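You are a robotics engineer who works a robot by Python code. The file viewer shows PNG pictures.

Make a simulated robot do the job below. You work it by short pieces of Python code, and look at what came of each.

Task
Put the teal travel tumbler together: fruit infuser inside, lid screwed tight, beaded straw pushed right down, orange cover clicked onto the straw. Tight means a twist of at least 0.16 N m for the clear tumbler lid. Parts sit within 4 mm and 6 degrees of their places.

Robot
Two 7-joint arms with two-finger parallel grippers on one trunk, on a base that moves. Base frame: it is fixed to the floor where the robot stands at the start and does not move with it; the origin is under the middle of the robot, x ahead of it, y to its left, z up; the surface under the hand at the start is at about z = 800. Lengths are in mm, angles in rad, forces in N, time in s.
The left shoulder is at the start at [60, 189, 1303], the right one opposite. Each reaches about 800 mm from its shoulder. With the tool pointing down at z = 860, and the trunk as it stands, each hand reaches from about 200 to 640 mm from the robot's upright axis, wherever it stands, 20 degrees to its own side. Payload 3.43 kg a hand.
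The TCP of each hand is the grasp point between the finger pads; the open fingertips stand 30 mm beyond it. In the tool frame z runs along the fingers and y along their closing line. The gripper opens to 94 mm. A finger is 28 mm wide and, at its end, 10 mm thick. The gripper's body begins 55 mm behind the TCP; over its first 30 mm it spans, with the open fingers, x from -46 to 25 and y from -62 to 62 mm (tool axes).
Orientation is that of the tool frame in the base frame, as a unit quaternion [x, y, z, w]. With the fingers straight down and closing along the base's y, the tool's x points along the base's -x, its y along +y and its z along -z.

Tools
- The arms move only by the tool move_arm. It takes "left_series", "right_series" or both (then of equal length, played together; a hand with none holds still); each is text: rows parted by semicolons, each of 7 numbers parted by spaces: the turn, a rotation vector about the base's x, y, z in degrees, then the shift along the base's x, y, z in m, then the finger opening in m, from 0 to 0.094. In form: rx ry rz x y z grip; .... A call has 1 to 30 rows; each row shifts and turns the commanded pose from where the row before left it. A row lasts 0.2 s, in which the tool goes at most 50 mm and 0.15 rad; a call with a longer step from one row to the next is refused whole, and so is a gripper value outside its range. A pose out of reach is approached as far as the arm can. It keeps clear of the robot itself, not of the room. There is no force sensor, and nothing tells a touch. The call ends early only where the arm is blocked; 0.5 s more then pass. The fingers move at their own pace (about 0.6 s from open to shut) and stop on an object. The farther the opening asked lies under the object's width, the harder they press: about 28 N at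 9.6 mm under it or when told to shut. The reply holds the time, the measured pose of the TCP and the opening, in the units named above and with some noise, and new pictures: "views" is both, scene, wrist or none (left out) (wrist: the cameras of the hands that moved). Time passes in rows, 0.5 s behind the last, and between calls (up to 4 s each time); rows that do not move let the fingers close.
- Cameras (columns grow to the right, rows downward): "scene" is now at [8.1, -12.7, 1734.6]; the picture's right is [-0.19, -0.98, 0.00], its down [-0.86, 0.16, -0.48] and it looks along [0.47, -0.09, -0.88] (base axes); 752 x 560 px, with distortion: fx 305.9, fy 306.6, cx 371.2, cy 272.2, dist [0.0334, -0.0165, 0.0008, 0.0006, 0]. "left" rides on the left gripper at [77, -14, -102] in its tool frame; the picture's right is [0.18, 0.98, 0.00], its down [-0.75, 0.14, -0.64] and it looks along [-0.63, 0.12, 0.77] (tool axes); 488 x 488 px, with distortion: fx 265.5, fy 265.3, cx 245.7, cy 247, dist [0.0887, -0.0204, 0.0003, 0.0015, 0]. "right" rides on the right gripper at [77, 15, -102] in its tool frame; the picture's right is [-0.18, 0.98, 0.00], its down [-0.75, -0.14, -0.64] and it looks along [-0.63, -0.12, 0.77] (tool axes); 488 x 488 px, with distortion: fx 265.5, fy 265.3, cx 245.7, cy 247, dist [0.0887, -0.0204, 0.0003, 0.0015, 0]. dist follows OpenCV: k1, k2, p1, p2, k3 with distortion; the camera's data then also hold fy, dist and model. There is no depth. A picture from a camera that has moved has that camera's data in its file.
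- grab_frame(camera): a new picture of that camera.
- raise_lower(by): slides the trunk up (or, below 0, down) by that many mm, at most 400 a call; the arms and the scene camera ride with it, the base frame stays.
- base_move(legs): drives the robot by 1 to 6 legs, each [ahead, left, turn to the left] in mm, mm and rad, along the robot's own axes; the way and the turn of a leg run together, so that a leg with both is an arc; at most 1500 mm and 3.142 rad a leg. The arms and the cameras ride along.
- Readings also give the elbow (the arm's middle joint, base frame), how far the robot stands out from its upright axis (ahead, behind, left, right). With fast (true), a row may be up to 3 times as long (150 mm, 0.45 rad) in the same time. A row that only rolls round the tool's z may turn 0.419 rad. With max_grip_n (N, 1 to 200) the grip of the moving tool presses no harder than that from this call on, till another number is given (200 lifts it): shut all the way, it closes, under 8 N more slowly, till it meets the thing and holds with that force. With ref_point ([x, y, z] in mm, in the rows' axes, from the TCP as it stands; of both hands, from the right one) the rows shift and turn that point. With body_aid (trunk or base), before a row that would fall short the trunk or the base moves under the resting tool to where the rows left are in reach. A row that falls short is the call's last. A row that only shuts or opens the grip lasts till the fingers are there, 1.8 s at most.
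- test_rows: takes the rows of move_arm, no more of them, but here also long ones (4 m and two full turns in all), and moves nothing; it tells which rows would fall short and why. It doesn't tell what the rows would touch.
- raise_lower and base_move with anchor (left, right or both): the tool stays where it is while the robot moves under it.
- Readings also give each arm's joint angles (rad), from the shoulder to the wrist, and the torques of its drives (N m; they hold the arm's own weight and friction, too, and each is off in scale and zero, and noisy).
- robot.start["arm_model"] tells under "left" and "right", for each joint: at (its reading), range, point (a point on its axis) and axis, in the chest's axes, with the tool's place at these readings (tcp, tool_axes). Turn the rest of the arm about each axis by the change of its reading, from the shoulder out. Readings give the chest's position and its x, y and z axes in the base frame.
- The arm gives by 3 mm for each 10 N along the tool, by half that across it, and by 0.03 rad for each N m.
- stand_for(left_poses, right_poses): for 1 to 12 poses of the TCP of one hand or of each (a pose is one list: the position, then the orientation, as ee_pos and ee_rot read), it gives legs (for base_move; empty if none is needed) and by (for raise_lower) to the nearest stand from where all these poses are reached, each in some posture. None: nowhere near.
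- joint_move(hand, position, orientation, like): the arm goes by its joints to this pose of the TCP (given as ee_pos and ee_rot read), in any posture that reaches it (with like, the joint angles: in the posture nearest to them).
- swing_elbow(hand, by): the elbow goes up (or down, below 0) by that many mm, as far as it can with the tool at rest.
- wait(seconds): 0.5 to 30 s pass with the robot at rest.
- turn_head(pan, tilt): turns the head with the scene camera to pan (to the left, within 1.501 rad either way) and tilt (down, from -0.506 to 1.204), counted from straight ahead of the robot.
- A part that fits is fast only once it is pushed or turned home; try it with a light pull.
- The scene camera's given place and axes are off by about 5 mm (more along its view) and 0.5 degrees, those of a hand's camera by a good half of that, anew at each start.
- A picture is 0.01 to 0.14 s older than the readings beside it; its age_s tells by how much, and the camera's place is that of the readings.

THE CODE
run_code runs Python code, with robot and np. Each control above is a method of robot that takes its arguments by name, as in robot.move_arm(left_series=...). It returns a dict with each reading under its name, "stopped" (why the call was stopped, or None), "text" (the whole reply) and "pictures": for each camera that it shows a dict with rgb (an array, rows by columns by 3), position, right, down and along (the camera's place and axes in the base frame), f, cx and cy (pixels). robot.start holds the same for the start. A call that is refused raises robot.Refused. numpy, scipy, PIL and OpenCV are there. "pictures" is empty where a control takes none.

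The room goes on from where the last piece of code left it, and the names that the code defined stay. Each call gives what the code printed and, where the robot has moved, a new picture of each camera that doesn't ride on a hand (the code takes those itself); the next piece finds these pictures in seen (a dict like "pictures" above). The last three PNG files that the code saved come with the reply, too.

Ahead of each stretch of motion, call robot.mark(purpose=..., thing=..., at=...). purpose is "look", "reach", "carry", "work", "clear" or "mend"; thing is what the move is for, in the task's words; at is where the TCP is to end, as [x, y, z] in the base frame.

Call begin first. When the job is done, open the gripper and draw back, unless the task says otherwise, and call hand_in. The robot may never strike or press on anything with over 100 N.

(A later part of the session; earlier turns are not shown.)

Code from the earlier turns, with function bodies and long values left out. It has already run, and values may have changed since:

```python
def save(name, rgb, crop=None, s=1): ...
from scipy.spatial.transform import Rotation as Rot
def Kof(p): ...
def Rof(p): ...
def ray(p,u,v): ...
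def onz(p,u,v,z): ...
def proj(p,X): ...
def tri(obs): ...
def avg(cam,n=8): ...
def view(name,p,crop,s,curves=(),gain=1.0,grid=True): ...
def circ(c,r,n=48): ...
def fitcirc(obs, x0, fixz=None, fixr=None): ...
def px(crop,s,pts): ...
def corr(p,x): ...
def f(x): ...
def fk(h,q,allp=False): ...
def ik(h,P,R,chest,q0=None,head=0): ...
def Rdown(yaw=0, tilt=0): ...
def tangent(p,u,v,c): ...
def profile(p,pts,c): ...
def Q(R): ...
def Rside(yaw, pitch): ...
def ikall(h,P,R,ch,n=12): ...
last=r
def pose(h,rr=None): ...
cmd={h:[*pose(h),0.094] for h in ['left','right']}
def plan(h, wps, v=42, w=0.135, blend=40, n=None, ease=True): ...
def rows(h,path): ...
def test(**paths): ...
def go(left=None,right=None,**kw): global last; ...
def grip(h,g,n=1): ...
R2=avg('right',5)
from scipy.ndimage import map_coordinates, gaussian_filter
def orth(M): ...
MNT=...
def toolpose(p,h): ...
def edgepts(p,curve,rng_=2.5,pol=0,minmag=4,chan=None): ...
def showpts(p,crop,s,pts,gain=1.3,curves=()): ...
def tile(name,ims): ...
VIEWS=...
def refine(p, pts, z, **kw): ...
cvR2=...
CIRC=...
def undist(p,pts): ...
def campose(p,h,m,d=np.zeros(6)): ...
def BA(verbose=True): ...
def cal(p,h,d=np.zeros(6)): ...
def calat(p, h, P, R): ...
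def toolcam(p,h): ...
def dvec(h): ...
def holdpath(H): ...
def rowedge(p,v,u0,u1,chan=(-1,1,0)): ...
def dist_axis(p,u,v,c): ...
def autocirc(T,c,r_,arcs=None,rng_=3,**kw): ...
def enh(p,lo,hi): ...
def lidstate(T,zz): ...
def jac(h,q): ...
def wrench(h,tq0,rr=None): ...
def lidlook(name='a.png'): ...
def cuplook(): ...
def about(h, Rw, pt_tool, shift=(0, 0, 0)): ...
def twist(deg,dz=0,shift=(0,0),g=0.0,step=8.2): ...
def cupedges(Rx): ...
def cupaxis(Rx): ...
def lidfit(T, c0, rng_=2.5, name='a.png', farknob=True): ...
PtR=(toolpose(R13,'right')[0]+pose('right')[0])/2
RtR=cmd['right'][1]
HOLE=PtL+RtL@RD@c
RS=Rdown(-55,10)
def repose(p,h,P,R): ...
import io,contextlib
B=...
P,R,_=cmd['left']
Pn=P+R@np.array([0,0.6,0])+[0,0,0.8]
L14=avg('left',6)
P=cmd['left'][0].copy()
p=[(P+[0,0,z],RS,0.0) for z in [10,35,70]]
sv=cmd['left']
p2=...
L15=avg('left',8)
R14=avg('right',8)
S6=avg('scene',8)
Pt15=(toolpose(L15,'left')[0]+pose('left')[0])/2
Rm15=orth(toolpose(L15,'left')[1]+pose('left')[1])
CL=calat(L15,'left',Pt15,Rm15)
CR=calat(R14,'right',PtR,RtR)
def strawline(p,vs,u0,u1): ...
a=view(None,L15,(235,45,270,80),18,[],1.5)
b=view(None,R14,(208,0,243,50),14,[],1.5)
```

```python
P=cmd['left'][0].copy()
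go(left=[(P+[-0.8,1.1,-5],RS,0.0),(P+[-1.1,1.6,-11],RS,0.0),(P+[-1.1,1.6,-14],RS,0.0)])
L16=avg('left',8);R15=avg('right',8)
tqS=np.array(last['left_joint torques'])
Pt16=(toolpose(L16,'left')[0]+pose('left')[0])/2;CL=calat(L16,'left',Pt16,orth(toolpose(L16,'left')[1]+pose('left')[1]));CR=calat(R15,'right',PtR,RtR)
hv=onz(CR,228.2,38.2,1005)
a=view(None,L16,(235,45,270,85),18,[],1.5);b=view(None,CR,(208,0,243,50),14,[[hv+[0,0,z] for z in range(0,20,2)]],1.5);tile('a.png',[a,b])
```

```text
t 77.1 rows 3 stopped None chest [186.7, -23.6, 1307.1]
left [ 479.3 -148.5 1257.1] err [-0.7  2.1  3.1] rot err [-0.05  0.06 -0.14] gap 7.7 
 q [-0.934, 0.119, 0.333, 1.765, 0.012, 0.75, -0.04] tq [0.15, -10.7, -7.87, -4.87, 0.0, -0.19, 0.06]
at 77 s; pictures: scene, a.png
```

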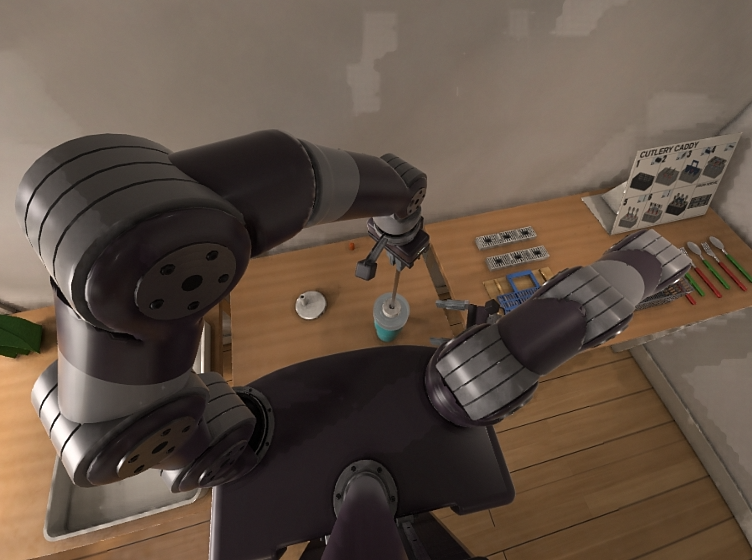

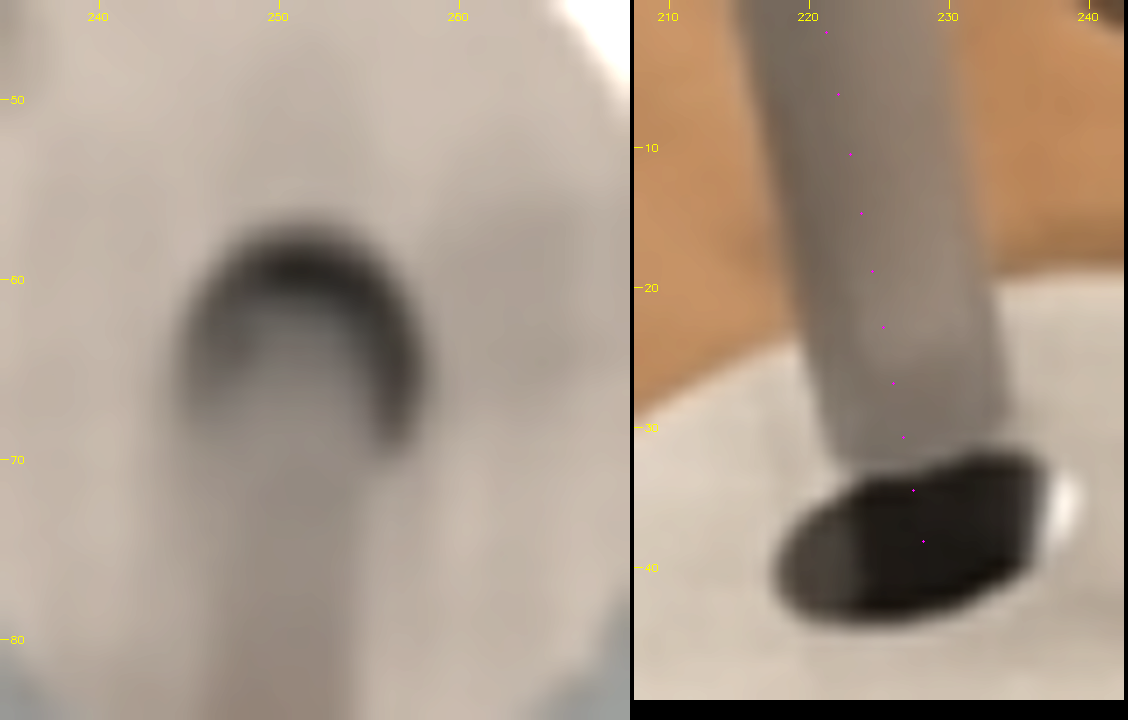

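```python
P=cmd['left'][0].copy()
tip_tool=RS.T@np.array([3.2*dvec(-55)[0]+1,3.2*dvec(-55)[1]-1.8,-249.])
ax=np.r_[dvec(30),0];s_=np.array([-0.45,0.65,0])
path=[about('left',Rot.from_rotvec(ax*np.radians(a)).as_matrix(),tip_tool,s_+[0,0,-z]) for a,z in [(0.2,2),(0.45,7),(0.7,14),(0.7,22),(0.7,28)]]
go(left=path)
print(wrench('left',tqS))
L17=avg('left',4);R16=avg('right',4)
a=view(None,L17,(200,30,300,130),6,[],1.3);b=view(None,R16,(180,0,280,100),6,[],1.3);tile('a.png',[a,b])
```

```text
t 78.5 rows 5 stopped None chest [186.8, -23.7, 1307.1]
left [ 479.1 -151.  1228.8] err [-2.   1.5  2.8] rot err [ 0.06 -0.14 -0.07] gap 7.7 
 q [-0.941, 0.155, 0.372, 1.773, 0.002, 0.677, -0.026] tq [-0.13, -10.89, -7.56, -4.89, -0.01, -0.32, 0.1]
[ 0.89  0.34  0.72  0.02  0.32 -0.08]
at 79 s; pictures: scene, a.png
```

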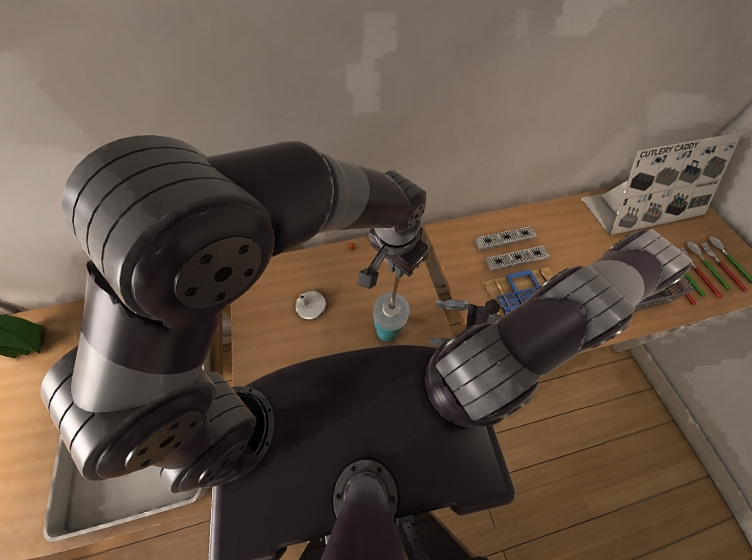

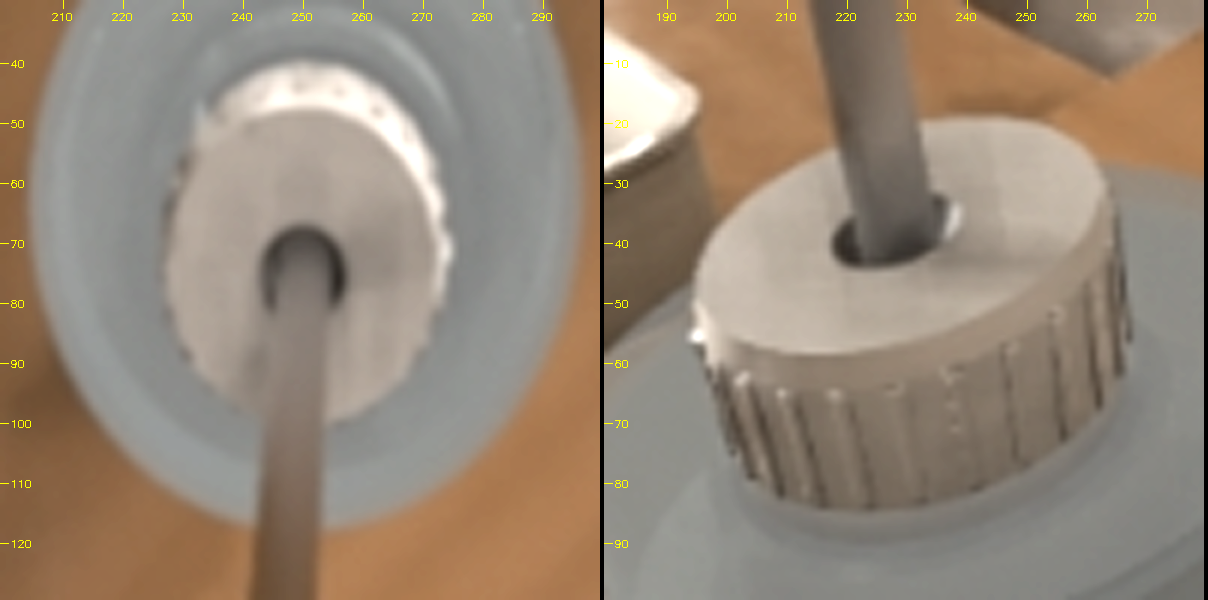

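```python
robot.mark(purpose="work",thing="beaded straw",at=[481,-152,1050])
P,R,_=cmd['left'];P=P.copy()
go(left=[(P+[0.2*min(1,z/60),0,-z],R,0.0) for z in [12,35,58,74,82,87,91,95,99]])
print(wrench('left',np.array([0.1,-12.5,-7.9,-4.2,0,-0.25,0.06])))
L17=avg('left',4);R16=avg('right',4)
a=view(None,L17,(195,60,305,220),5,[],1.3);b=view(None,R16,(180,0,280,100),6,[],1.3);tile('a.png',[a,b])
```

```text
t 80.6 rows 9 stopped None chest [186.9, -23.8, 1307.1]
left [ 479.3 -150.9 1129.1] err [-2.   1.6  2.1] rot err [ 0.06 -0.14 -0.07] gap 7.7 
 q [-0.941, 0.304, 0.511, 1.772, 0.002, 0.389, -0.026] tq [0.22, -12.83, -7.93, -3.93, -0.05, -0.33, 0.09]
[ 1.13 -1.82 -0.65  0.3   0.42 -0.06]
at 81 s; pictures: scene, a.png
```

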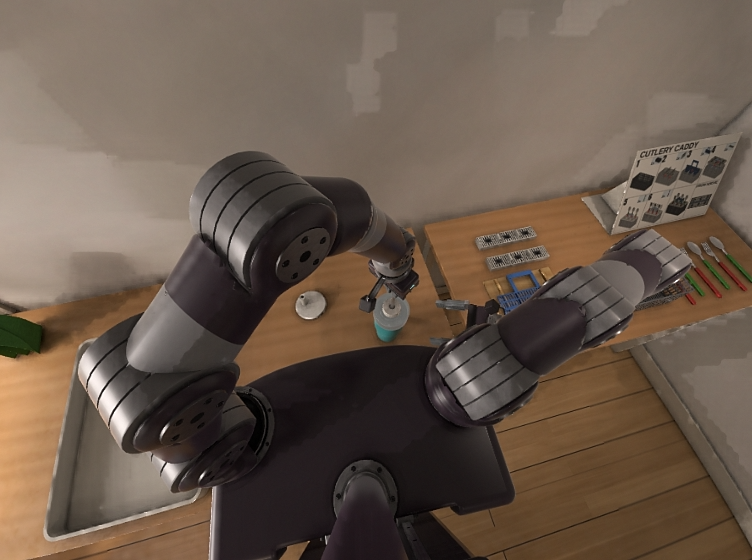

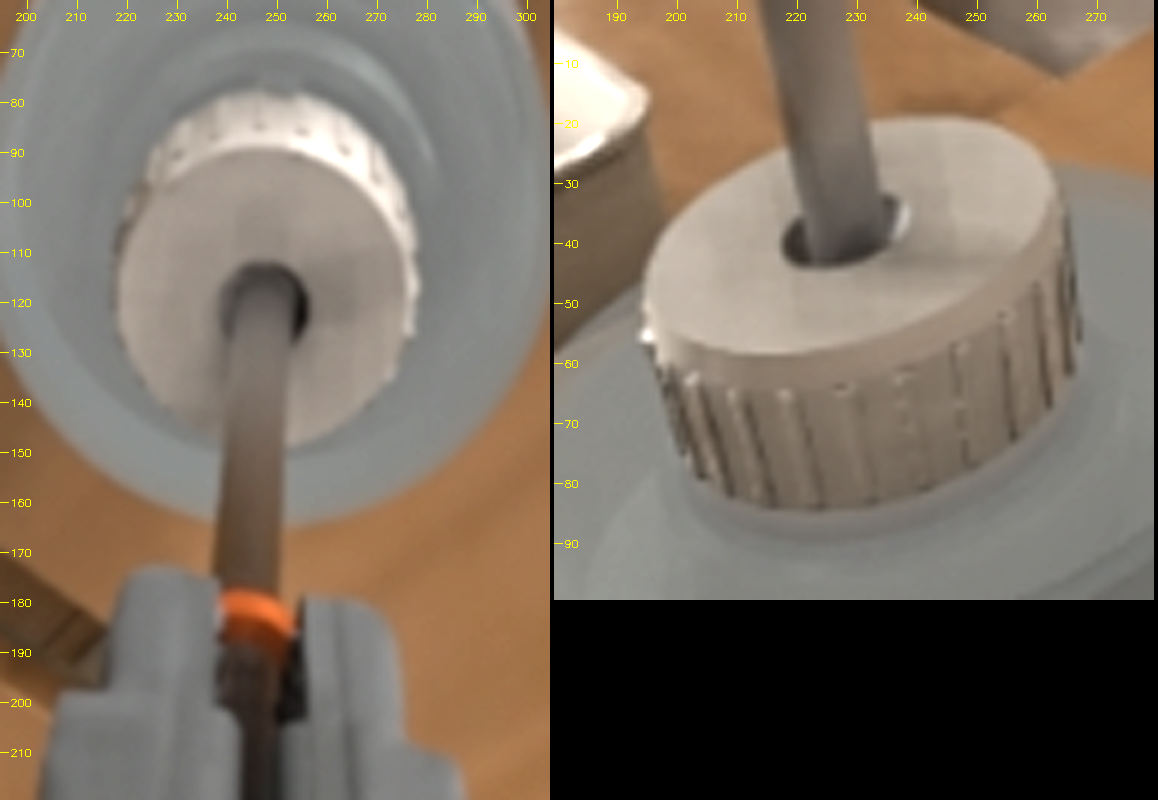

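```python
P,R,_=cmd['left'];P=P.copy()
go(left=[(P+[0,0,-z],R,0.0) for z in [12,34,52,62,67,71]])
tqS2=np.array([0.1,-14.0,-7.9,-3.4,0,-0.25,0.06])
print(wrench('left',tqS2))
L17=avg('left',4);R16=avg('right',4)
a=view(None,L17,(195,120,305,240),5,[],1.3);b=view(None,R16,(180,0,280,100),6,[],1.3);tile('a.png',[a,b])
```

```text
t 82.2 rows 6 stopped None chest [186.9, -23.8, 1307.1]
left [ 480.  -152.1 1059.1] err [-1.3  0.4  3.1] rot err [ 0.06 -0.14 -0.07] gap 7.7 
 q [-0.941, 0.463, 0.59, 1.702, 0.003, 0.222, -0.028] tq [0.22, -13.93, -8.21, -3.03, 0.08, -0.44, 0.08]
[ 0.98 -2.03 -0.84  0.7   0.07  0.04]
at 82 s; pictures: scene, a.png
```

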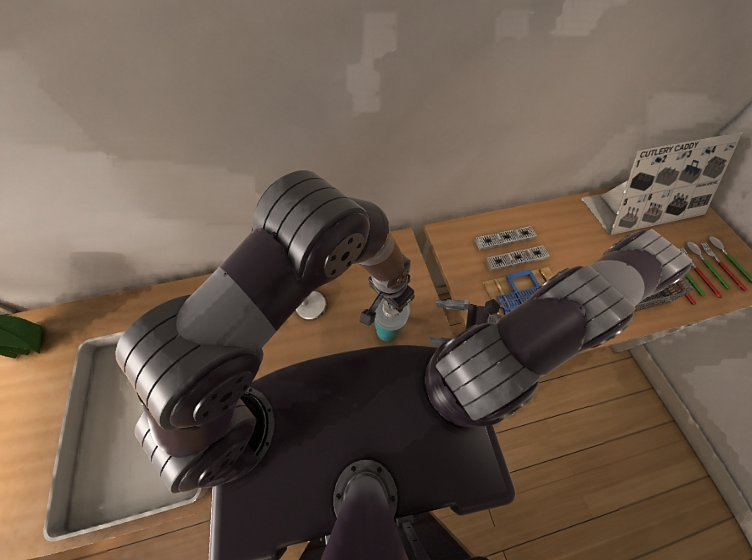

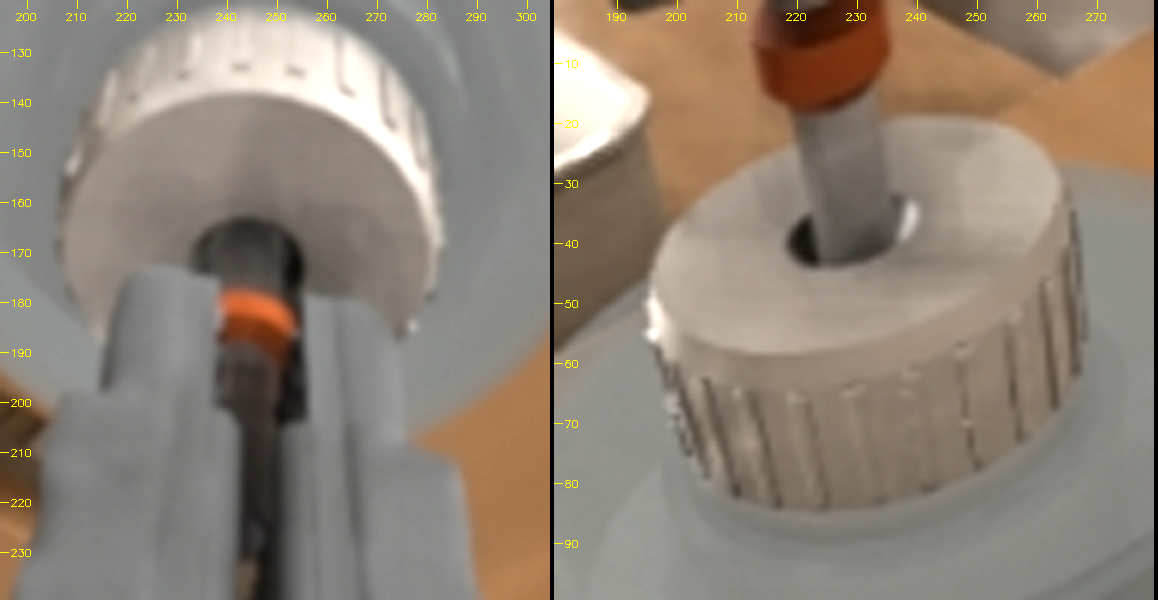

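```python
tqS2=np.array(last['left_joint torques'])*0.5+tqS2*0.5
P,R,_=cmd['left'];P=P.copy()
go(left=[(P+[-0.6,0.6,-z],R,0.0) for z in [2.5,5,7]])
print(wrench('left',tqS2))
def sl():
    global L17,R16
    L17=avg('left',4);R16=avg('right',4)
    a=view(None,L17,(195,130,305,250),5,[],1.3);b=view(None,R16,(180,0,280,100),6,[],1.5);tile('a.png',[a,b]);print(toolpose(L17,'left')[0])
sl()
```

```text
t 83.1 rows 3 stopped None chest [187.0, -24.0, 1307.1]
left [ 478.5 -152.6 1051.6] err [-2.2 -0.7  2.6] rot err [ 0.06 -0.14 -0.07] gap 7.7 
 q [-0.941, 0.476, 0.599, 1.696, 0.003, 0.204, -0.028] tq [0.22, -13.94, -7.47, -2.86, 0.03, -0.28, 0.04]
[ 0.55 -1.26  0.37  0.27  0.01  0.06]
[ 479.11926091 -150.43190058 1051.32356532]
at 83 s; pictures: scene, a.png
```

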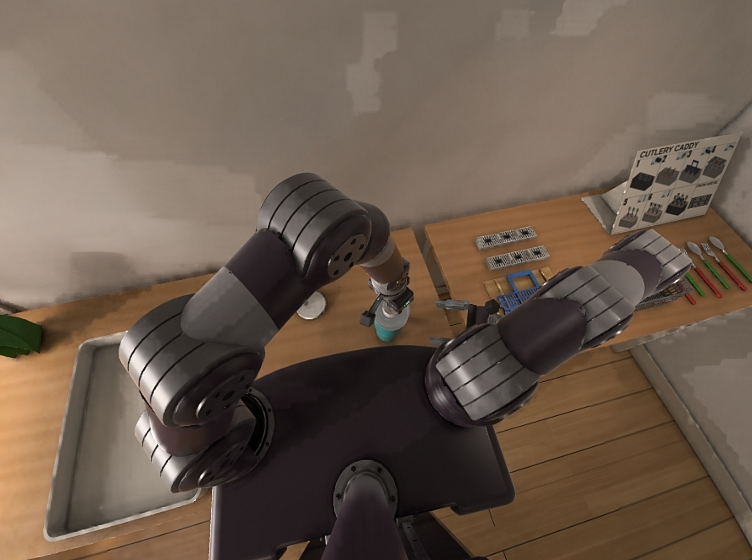

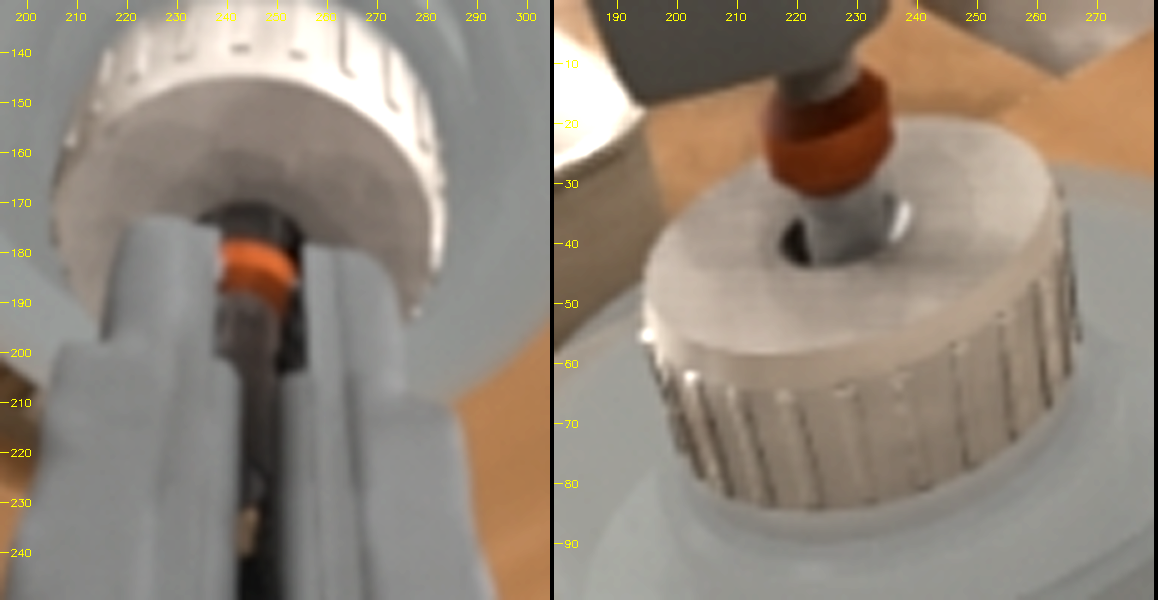

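```python
P,R,_=cmd['left'];P=P.copy()
go(left=[(P+[0,0,-z],R,0.0) for z in [2.5,5,7]])
print(wrench('left',tqS2));sl()
```

```text
t 84.0 rows 3 stopped None chest [186.1, -23.1, 1309.3]
left [ 478.8 -152.9 1051.4] err [-1.9 -1.   9.4] rot err [-0.19 -0.13 -0.08] gap 7.7 
 q [-0.939, 0.483, 0.597, 1.689, 0.017, 0.206, -0.044] tq [-0.04, -7.33, -3.17, -0.82, 0.06, -0.12, 0.12]
[ 0.19  0.98 17.2   0.02  0.35 -0.1 ]
[ 479.82035385 -151.10381762 1050.56062053]
at 84 s; pictures: scene, a.png
```

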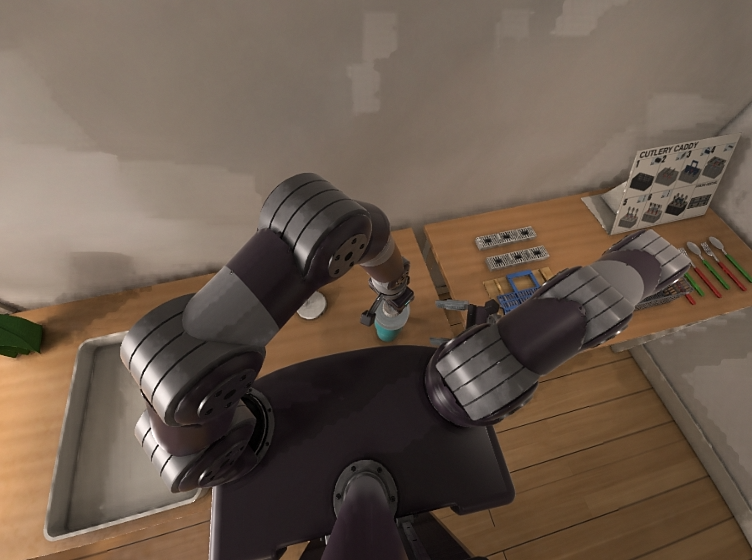

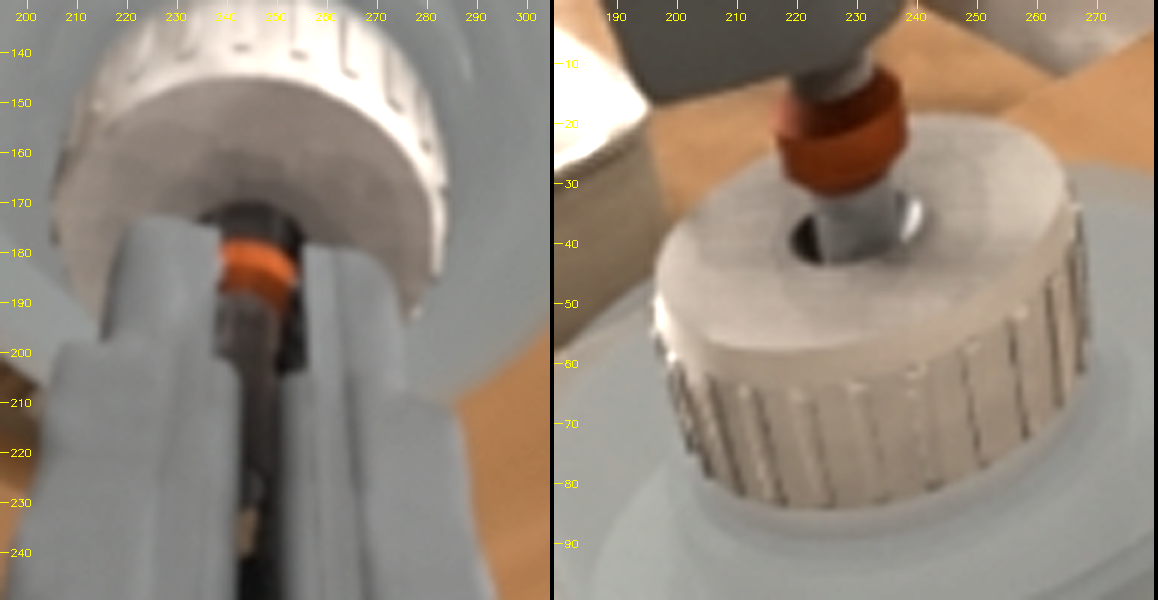

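```python
Rpress=R16
P,R,_=cmd['left'];P=P.copy()
go(left=[(P+[-0.2,0.3,z],R,0.0) for z in [5,8,10]])
print(wrench('left',tqS2));sl()
```

```text
t 85.1 rows 3 stopped None chest [187.8, -25.1, 1308.1]
left [ 479.2 -152.1 1055. ] err [-1.3 -0.5  3. ] rot err [ 0.02  0.27 -0.1 ] gap 7.7 
 q [-0.937, 0.473, 0.593, 1.695, 0.028, 0.222, -0.054] tq [0.28, -13.93, -8.29, -3.22, -0.04, -0.17, 0.02]
[-0.67  0.21 -0.73 -0.29 -0.14  0.04]
[ 480.13474391 -150.95122883 1054.60552638]
at 85 s; pictures: scene, a.png
```

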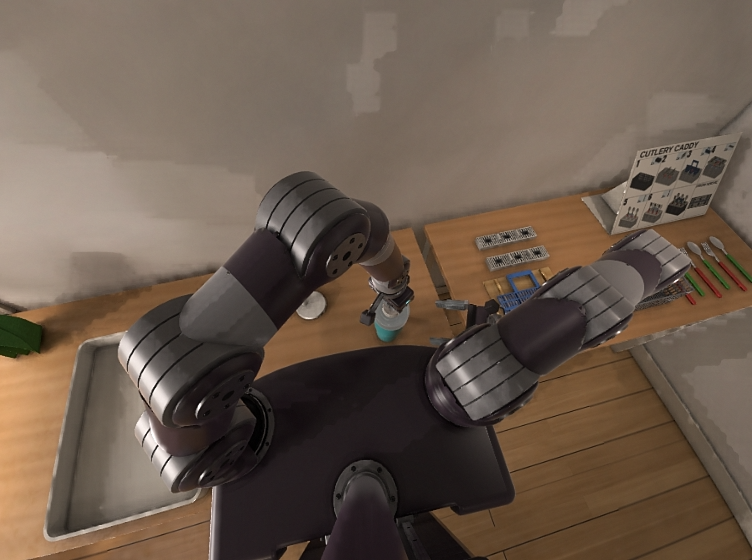

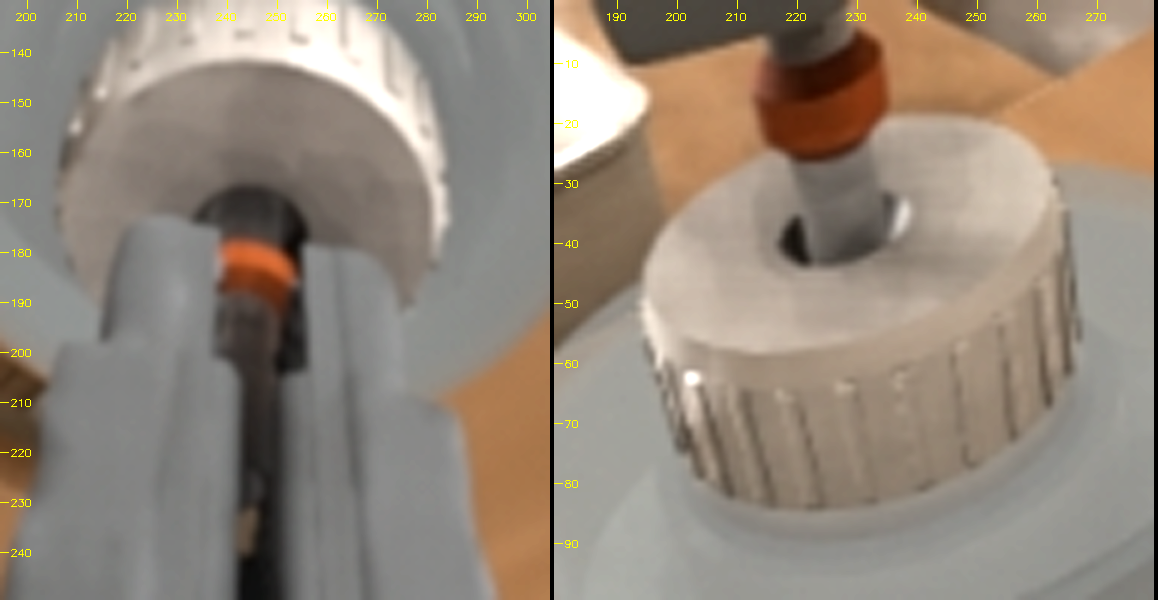

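```python
P,R,_=cmd['left'];P=P.copy()
go(left=[(P+[-0.3*min(1,z/8),0.5*min(1,z/8),-z],R,0.0) for z in [3,7,11,14,16]])
print(wrench('left',tqS2));sl()
```

```text
t 86.3 rows 5 stopped None chest [186.2, -23.7, 1308.1]
left [ 479.8 -152.6 1048.9] err [-0.4 -1.5 12.9] rot err [-0.51 -0.24 -0.14] gap 7.7 
 q [-0.937, 0.49, 0.602, 1.686, 0.024, 0.194, -0.051] tq [-0.71, -2.99, -0.83, -0.13, -0.03, 0.26, 0.08]
[-1.18  6.   28.18 -1.15  0.28 -0.16]
[ 480.23148332 -151.33006845 1047.12324531]
at 86 s; pictures: scene, a.png
```

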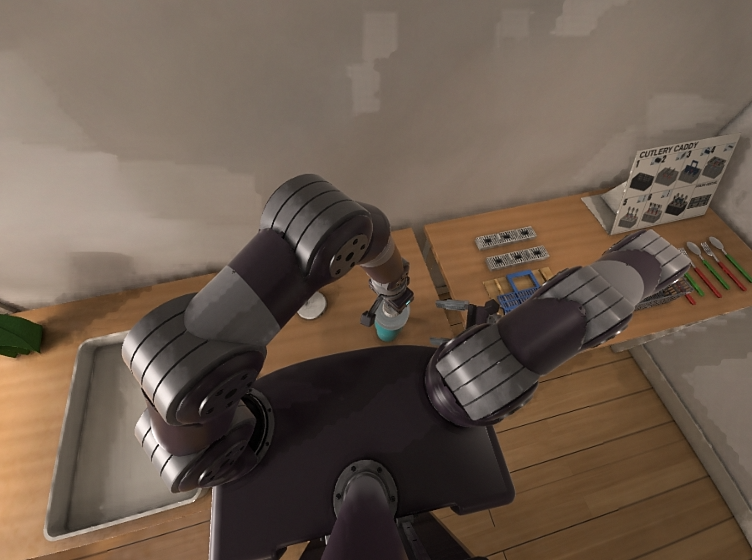

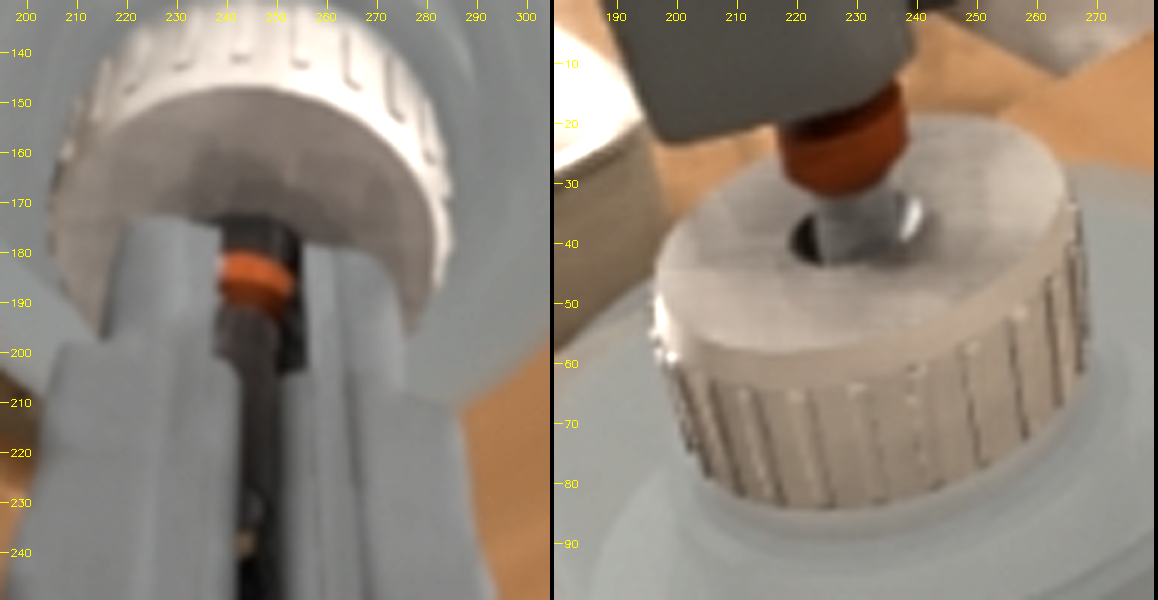

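```python
COV=np.array([813.5,-90.0])
C2=cal(R2,'right',B['R2'])
sil=px((345,10),12,[(152,400),(170,310),(215,225),(280,165),(350,148),(450,150),(520,165),(575,215),(588,290),(560,400),(500,490),(440,540),(370,555),(290,535),(210,495),(170,455)])
print([tangent(C2,u,v,COV) for u,v in sil])
for z in [820,824,828,832]: print(z,fitcirc([(C2,cvR2)],[*COV,z,6],fixz=z))
print(fitcirc([(C2,px((345,10),12,[(170,455),(152,400),(170,310),(215,225),(280,165)]))],[*COV,799,10],fixz=798.5))
P,R,_=cmd['left'];P=P.copy()
pl=[(P+[0,0,6],R,0.0),(P+[0,0,10],R,0.0),(P+[0,0,10],R,0.03),(P+[0,0,25],R,0.04)]
sv=cmd['left'];cmd['left']=list(pl[-1])
pl+=plan('left',[(P+[0,4,75],None,0.055),([486,25,1130],Rdown(-90,35),0.094)],blend=30)
cmd['left']=sv
test(left=pl);print(len(pl))
RC=Rdown(12,16)
pr=plan('right',[([470,-292,1020],Rside(72,50),None),([580,-262,1030],Rside(100,85),0.075),([720,-150,965],Rdown(-20,8),0.055),([COV[0]-14,COV[1]-3,885],RC,0.044)],blend=60)
print(len(pr));test(right=pr)
for yw in [12,30]:
    test(right=pr[2::3]+[(np.array(x,float),RC,0.02) for x in [[COV[0]-6,COV[1],832],[760,-100,930],[650,-125,1060]]]+[(np.array(x,float),Rdown(yw,16),0.02) for x in [[550,-140,1105],[478,-155,1100],[478,-155,1055]]])
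```

```text
[(776, 4.8), (772, 0.1), (776, 4.6), (786, 7.9), (798, 9.0), (815, 9.2), (826, 8.8), (836, 7.0), (841, 4.1), (843, 0.4), (841, 4.5), (837, 7.2), (828, 8.8), (814, 9.1), (797, 8.5), (785, 7.3)]
820 (array([815.4, -91.8, 820. ,   6.1]), 0.07)
824 (array([814.3, -90.7, 824. ,   6. ]), 0.07)
828 (array([813.2, -89.6, 828. ,   5.9]), 0.07)
832 (array([812.1, -88.4, 832. ,   5.8]), 0.07)
(array([814. , -90.2, 798.5,   9. ]), 0.08)
every row is in reach
13
24
right hand would fall short: row 8, 9, 10, 11, 12, 13, 14, 15, 16, 17, 18 (row 8: joint 7 at its end (1 is at the shoulder); short by 12.0 mm and 0.07 rad; the last pose is in reach with the trunk moved by -150.0 mm; with body_aid the robot looks for a place from which the rows are in reach)
right hand would fall short: row 3, 4, 5, 6, 7, 8, 9, 10, 11, 12, 13, 14 (row 3: joint 7 at its end (1 is at the shoulder); short by 30.0 mm and 0.192 rad; no clear posture reaches the last pose from here; it does with the base 0.0 mm ahead and 100.0 to the left; it does with the tool turned by [0.489, 0.105, 0.14] rad about the base axes; with body_aid the robot looks for a place from which the rows are in reach)
right hand would fall short: row 3, 4, 5, 6, 7, 8, 9, 10, 11, 12, 13, 14 (row 3: joint 7 at its end (1 is at the shoulder); short by 30.0 mm and 0.192 rad; no clear posture reaches the last pose from here; it does with the base 0.0 mm ahead and 100.0 to the left; it does with the tool turned by [0.244, -0.07, 0.052] rad about the base axes; with body_aid the robot looks for a place from which the rows are in reach)
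at 86 s; pictures: scene
```

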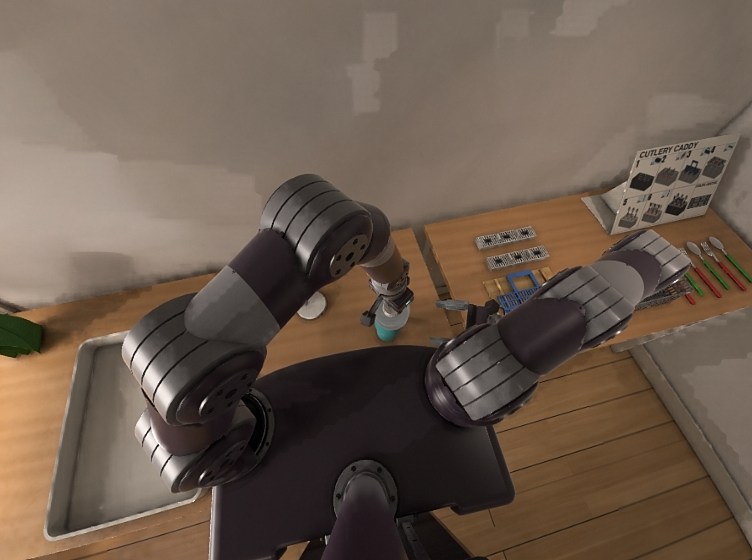

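```python
robot.mark(purpose="clear",thing="beaded straw",at=[486,25,1130])
go(left=pl)
L18=avg('left',8);R17=avg('right',4)
a=view(None,L18,(170,130,330,290),5,[],1.3);b=view(None,R17,(180,0,280,100),6,[],1.5);tile('a.png',[a,b])
chest=np.array(last['chest position']);q0=np.array(last['right_joint angles'])
for tl in [16,20,24]:
    print(tl,ik('right',[COV[0]-6,COV[1],832],Rdown(12,tl),chest,[-.2,1.5,.2,.6,0,.6,0]))
qg,e_=ik('right',[COV[0]-20,COV[1]-4,885],Rdown(12,20),chest,[-.2,1.5,.2,.6,0,.6,0]);print(qg,e_)
for t in np.linspace(0,1,11):
    q=q0+t*(qg-q0);P_,R_=fk('right',q);P_=P_+chest;cam=P_+R_@MNT['right'][0];print(round(t,1),P_.round(0),'cam',cam.round(0),'dist',round(np.linalg.norm(P_[:2]-HOLE[:2])),round(np.linalg.norm(cam[:2]-HOLE[:2])))
```

```text
t 89.6 rows 13 stopped None chest [186.5, -22.9, 1309.2]
left [ 486.    25.3 1133.6] err [0.  0.3 3.6] rot err [ 0.08 -0.   -0.  ] gap 92.4 
 q [-0.099, -0.269, 1.147, 1.862, 1.133, 0.684, -2.48] tq [-0.45, -6.88, -7.86, -2.78, 0.27, 0.45, 0.12]
16 (array([-0.21,  1.88,  0.01,  0.39, -0.  ,  0.58,  0.  ]), 0.0)
20 (array([-0.21,  1.74,  0.17,  0.47, -0.  ,  0.41,  0.01]), 0.0)
24 (array([-0.21,  1.66,  0.27,  0.53, -0.  ,  0.27,  0.01]), 0.0)
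[-0.21  1.37  0.39  0.75 -0.    0.28  0.  ] 0.0
0.0 [ 418. -285.  987.] cam [ 403. -354. 1094.] dist 145 214
0.1 [ 464. -315.  937.] cam [ 436. -348. 1058.] dist 161 198
0.2 [ 514. -343.  899.] cam [ 471. -342. 1020.] dist 190 187
0.3 [ 567. -365.  873.] cam [ 509. -337.  985.] dist 226 184
0.4 [ 620. -375.  860.] cam [ 549. -331.  957.] dist 259 187
0.5 [ 672. -371.  856.] cam [ 588. -318.  938.] dist 286 194
0.6 [ 718. -350.  858.] cam [ 624. -297.  929.] dist 305 200
0.7 [ 756. -310.  864.] cam [ 654. -264.  928.] dist 314 203
0.8 [ 783. -254.  871.] cam [ 675. -220.  933.] dist 316 203
0.9 [ 797. -181.  879.] cam [ 687. -165.  943.] dist 315 204
1.0 [796. -94. 888.] cam [ 688. -102.  957.] dist 319 212
at 90 s; pictures: scene, a.png
```

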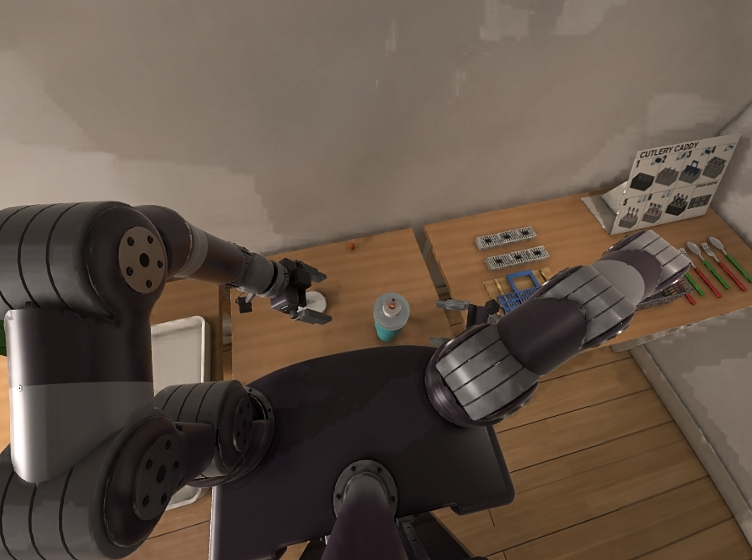

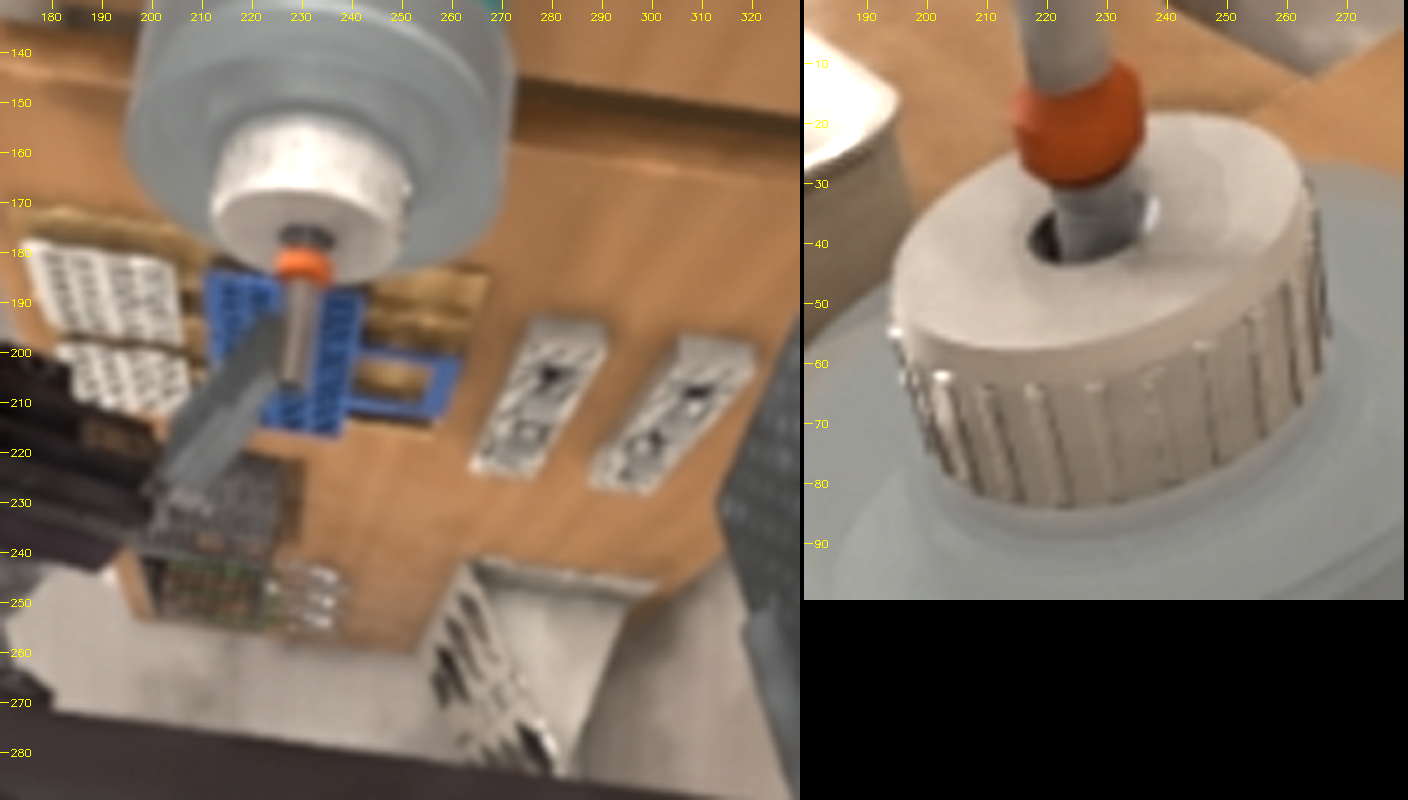

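```python
RC=Rdown(12,20)
Pg=np.array([COV[0]-24,COV[1]-5,882.])
qg,_=ik('right',Pg,RC,chest,[-.2,1.5,.2,.6,0,.6,0])
P0f,R0f=fk('right',q0);P1f,R1f=fk('right',qg)
e0=cmd['right'][0]-(P0f+chest);e1=Pg-(P1f+chest);r0=Rot.from_matrix(cmd['right'][1]@R0f.T).as_rotvec();r1=Rot.from_matrix(RC@R1f.T).as_rotvec()
wps=[]
for t in np.linspace(0,1,41)[1:]:
    P_,R_=fk('right',q0+t*(qg-q0));bump=np.sin(np.pi*t)*np.array([-10,55,95.])
    wps.append((P_+chest+(1-t)*e0+t*e1+bump,Rot.from_rotvec((1-t)*r0+t*r1).as_matrix()@R_,0.094-0.05*t))
pr=plan('right',wps,blend=0.01,w=0.14);print(len(pr));test(right=pr)
for P_,R_,g in pr[::2]:
    cam=P_+R_@MNT['right'][0];print(P_.round(0),'cam',cam.round(0),'dist',round(np.linalg.norm(P_[:2]-HOLE[:2])),round(np.linalg.norm(cam[:2]-HOLE[:2])))
for yw in [60,75,90]:
    dd=dvec(yw)
    test(right=pr[1::2]+[(np.array(x,float),RC,0.02) for x in [[COV[0]-8,COV[1]-2,833],[760,-100,930]]]+[(np.array([650,-135,1060.]),Rdown(40,20),0.02)]+[(np.array(x,float),Rdown(yw,20),0.02) for x in [[550,-160,1105],[*(HOLE[:2]-8*dd),1100],[*(HOLE[:2]-8*dd),1050]]])
```

```text
22
every row is in reach
[ 430. -285.  981.] cam [ 412. -348. 1091.] dist 140 206
[ 461. -294.  966.] cam [ 434. -330. 1086.] dist 140 182
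[ 495. -303.  957.] cam [ 457. -314. 1079.] dist 148 161
[ 532. -311.  951.] cam [ 483. -299. 1069.] dist 163 143
[ 573. -316.  949.] cam [ 512. -285. 1058.] dist 185 133
[ 617. -317.  949.] cam [ 544. -272. 1045.] dist 210 132
[ 665. -309.  949.] cam [ 580. -257. 1031.] dist 238 141
[ 714. -286.  945.] cam [ 618. -236. 1014.] dist 265 157
[ 758. -242.  931.] cam [ 654. -202.  994.] dist 289 177
[ 786. -172.  906.] cam [ 676. -154.  971.] dist 303 193
[ 790. -107.  885.] cam [ 681. -110.  954.] dist 311 203
every row is in reach
every row is in reach
every row is in reach
at 90 s; pictures: scene
```

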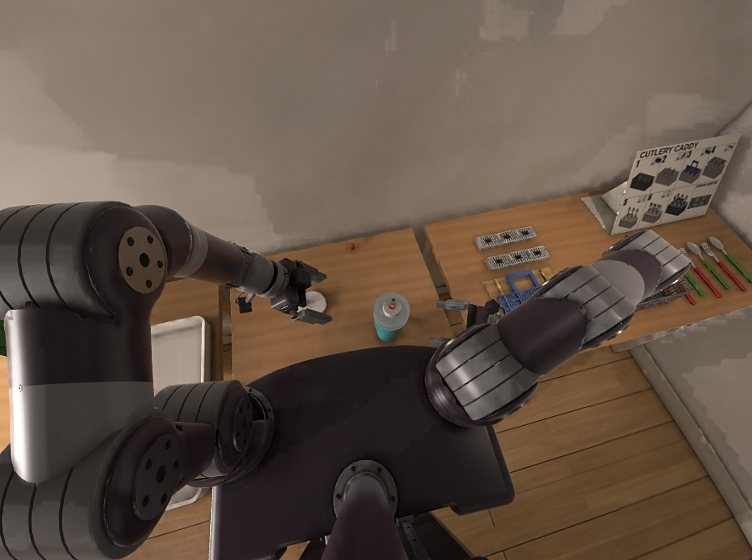

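```python
robot.mark(purpose="reach",thing="orange cover",at=[COV[0]-8,COV[1]-2,834])
go(right=pr)
R18=avg('right',8);Pt18=(toolpose(R18,'right')[0]+pose('right')[0])/2;Rm18=orth(toolpose(R18,'right')[1]+pose('right')[1]);C18=calat(R18,'right',Pt18,Rm18);print(Pt18)
view('a.png',C18,(195,100,305,240),7,[circ([*COV,798.5],9,24),circ([*COV,826],6,24)],1.1)
save('b.png',R18['rgb'],(0,0,488,330),2)
```

```text
t 94.4 rows 22 stopped None chest [188.1, -21.9, 1302.7]
right [788.  -95.  879.5] err [-1.5  0.  -2.5] rot err [-0.04  0.2   0.  ] gap 44.0 
 q [-0.208, 1.333, 0.393, 0.834, -0.012, 0.232, 0.014] tq [-0.11, -16.84, -9.2, -4.76, 0.0, -0.26, -0.04]
[788.67301592 -94.30231401 879.79790456]
at 94 s; pictures: scene, a.png, b.png
```

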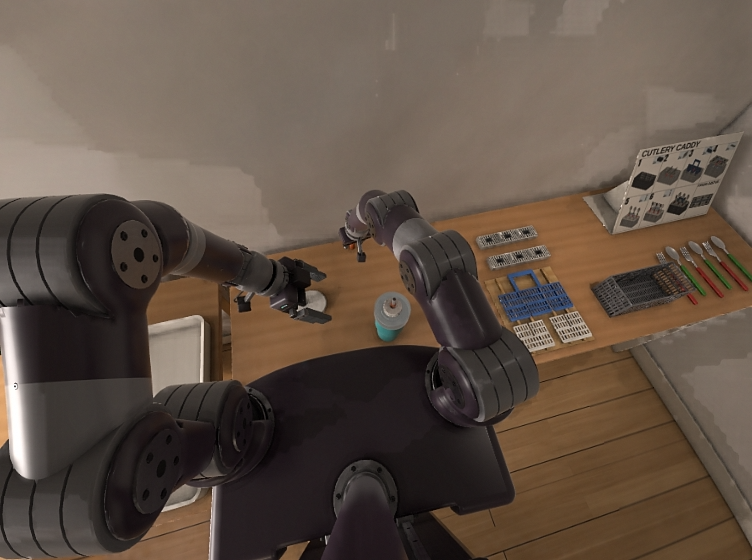

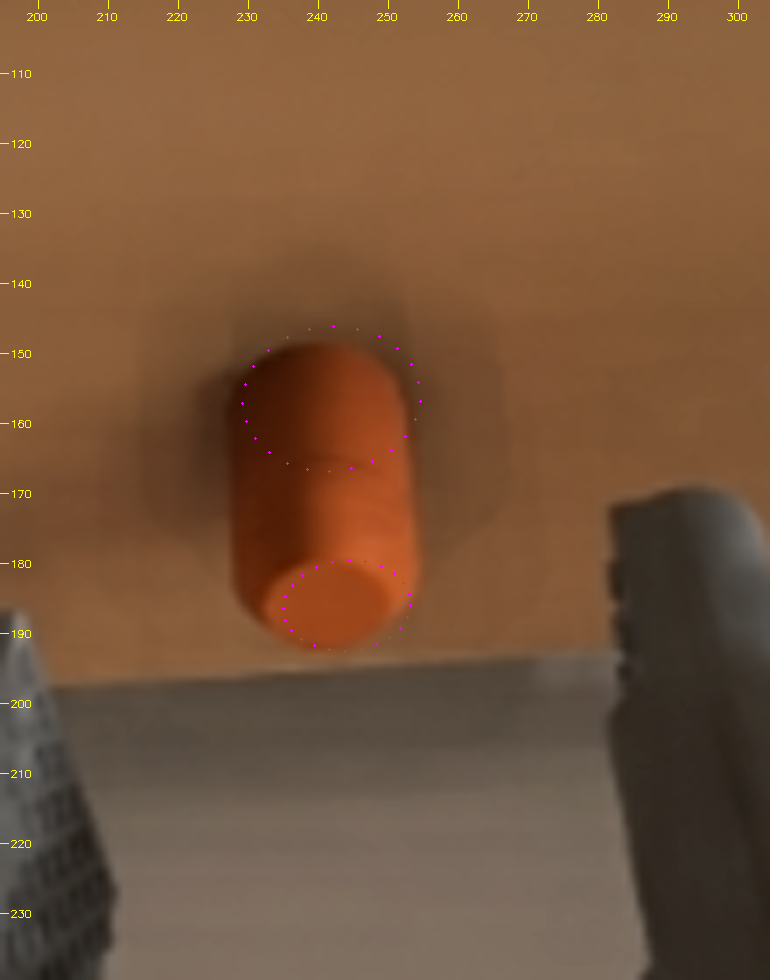

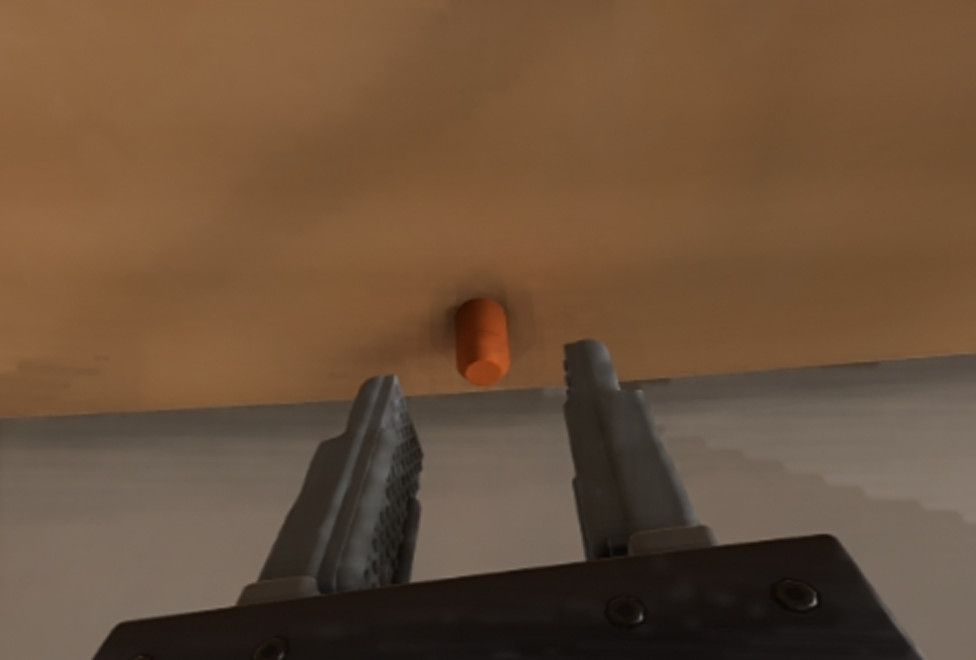

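```python
VIEWS['R18']=(repose(R18,'right',Pt18,Rm18),'right')
ct=px((195,100),7,[(265,605),(280,577),(330,561),(370,570),(390,598),(375,630),(328,649),(283,637)])
cb=px((195,100),7,[(235,388),(262,357),(315,341),(365,354),(398,388)])
CIRC['covtop'][3]['R18']=ct
CIRC['covbase']=('cov',799,9,{'R18':cb,'R2':px((345,10),12,[(170,455),(152,400),(170,310),(215,225),(280,165)])})
with contextlib.redirect_stdout(io.StringIO()): B=BA(False)
for k in ['cov','covtop','covbase','R18','right']: print(k,B[k].round(3))
Pq=Pt18+B['R18'][3:];print(Pq)
C18=cal(VIEWS['R18'][0],'right',B['R18'])
print([tangent(C18,u,v,B['cov']) for u,v in px((195,100),7,[(229,420),(231,500),(231,570),(240,605),(406,420),(414,490),(421,560),(415,595)])])
```

```text
cov [814.62 -90.97]
covtop [824.192   5.983]
covbase [798.835   9.268]
R18 [ 0.     0.     0.    -0.465  0.638 -0.147]
right [ 2.000e-03 -3.000e-03 -1.000e-03 -1.371e+00  4.170e-01  5.290e-01]
[788.20800742 -93.66382856 879.65070382]
[(799, 8.7), (810, 8.8), (819, 9.1), (824, 8.4), (801, 9.2), (810, 9.3), (820, 9.3), (824, 8.4)]
at 94 s; pictures: none, as the robot has not moved
```

```python
COV=B['cov'].copy()
want=np.r_[COV-7.6*dvec(12),834.5]
tgt=cmd['right'][0]+want-Pq;print(tgt)
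p=plan('right',[(tgt+np.r_[-4*dvec(12),20],None,0.038),(tgt,None,0.034)],v=18,blend=8);test(right=p)
go(right=p)
R19=avg('right',8);Pt19=(toolpose(R19,'right')[0]+pose('right')[0])/2;Rm19=orth(toolpose(R19,'right')[1]+pose('right')[1]);C19=calat(R19,'right',Pt19,Rm19);print(Pt19,want)
view('a.png',C19,(190,140,300,270),7,[circ([*COV,798.8],9.2,24),circ([*COV,824.2],6,24)],1.4)
```

```text
[808.4777683  -93.88640429 836.84929618]
every row is in reach
t 96.3 rows 5 stopped None chest [188.2, -21.9, 1302.7]
right [806.2 -94.5 837.8] err [-2.3 -0.6  1. ] rot err [0.18 0.09 0.16] gap 34.0 
 q [-0.201, 1.616, 0.237, 0.602, 0.014, 0.335, -0.019] tq [0.57, -17.15, -9.16, -5.18, 0.04, -0.32, -0.06]
[806.55407326 -93.056437   837.53957574] [807.18577572 -92.55023285 834.5       ]
at 96 s; pictures: scene, a.png
```

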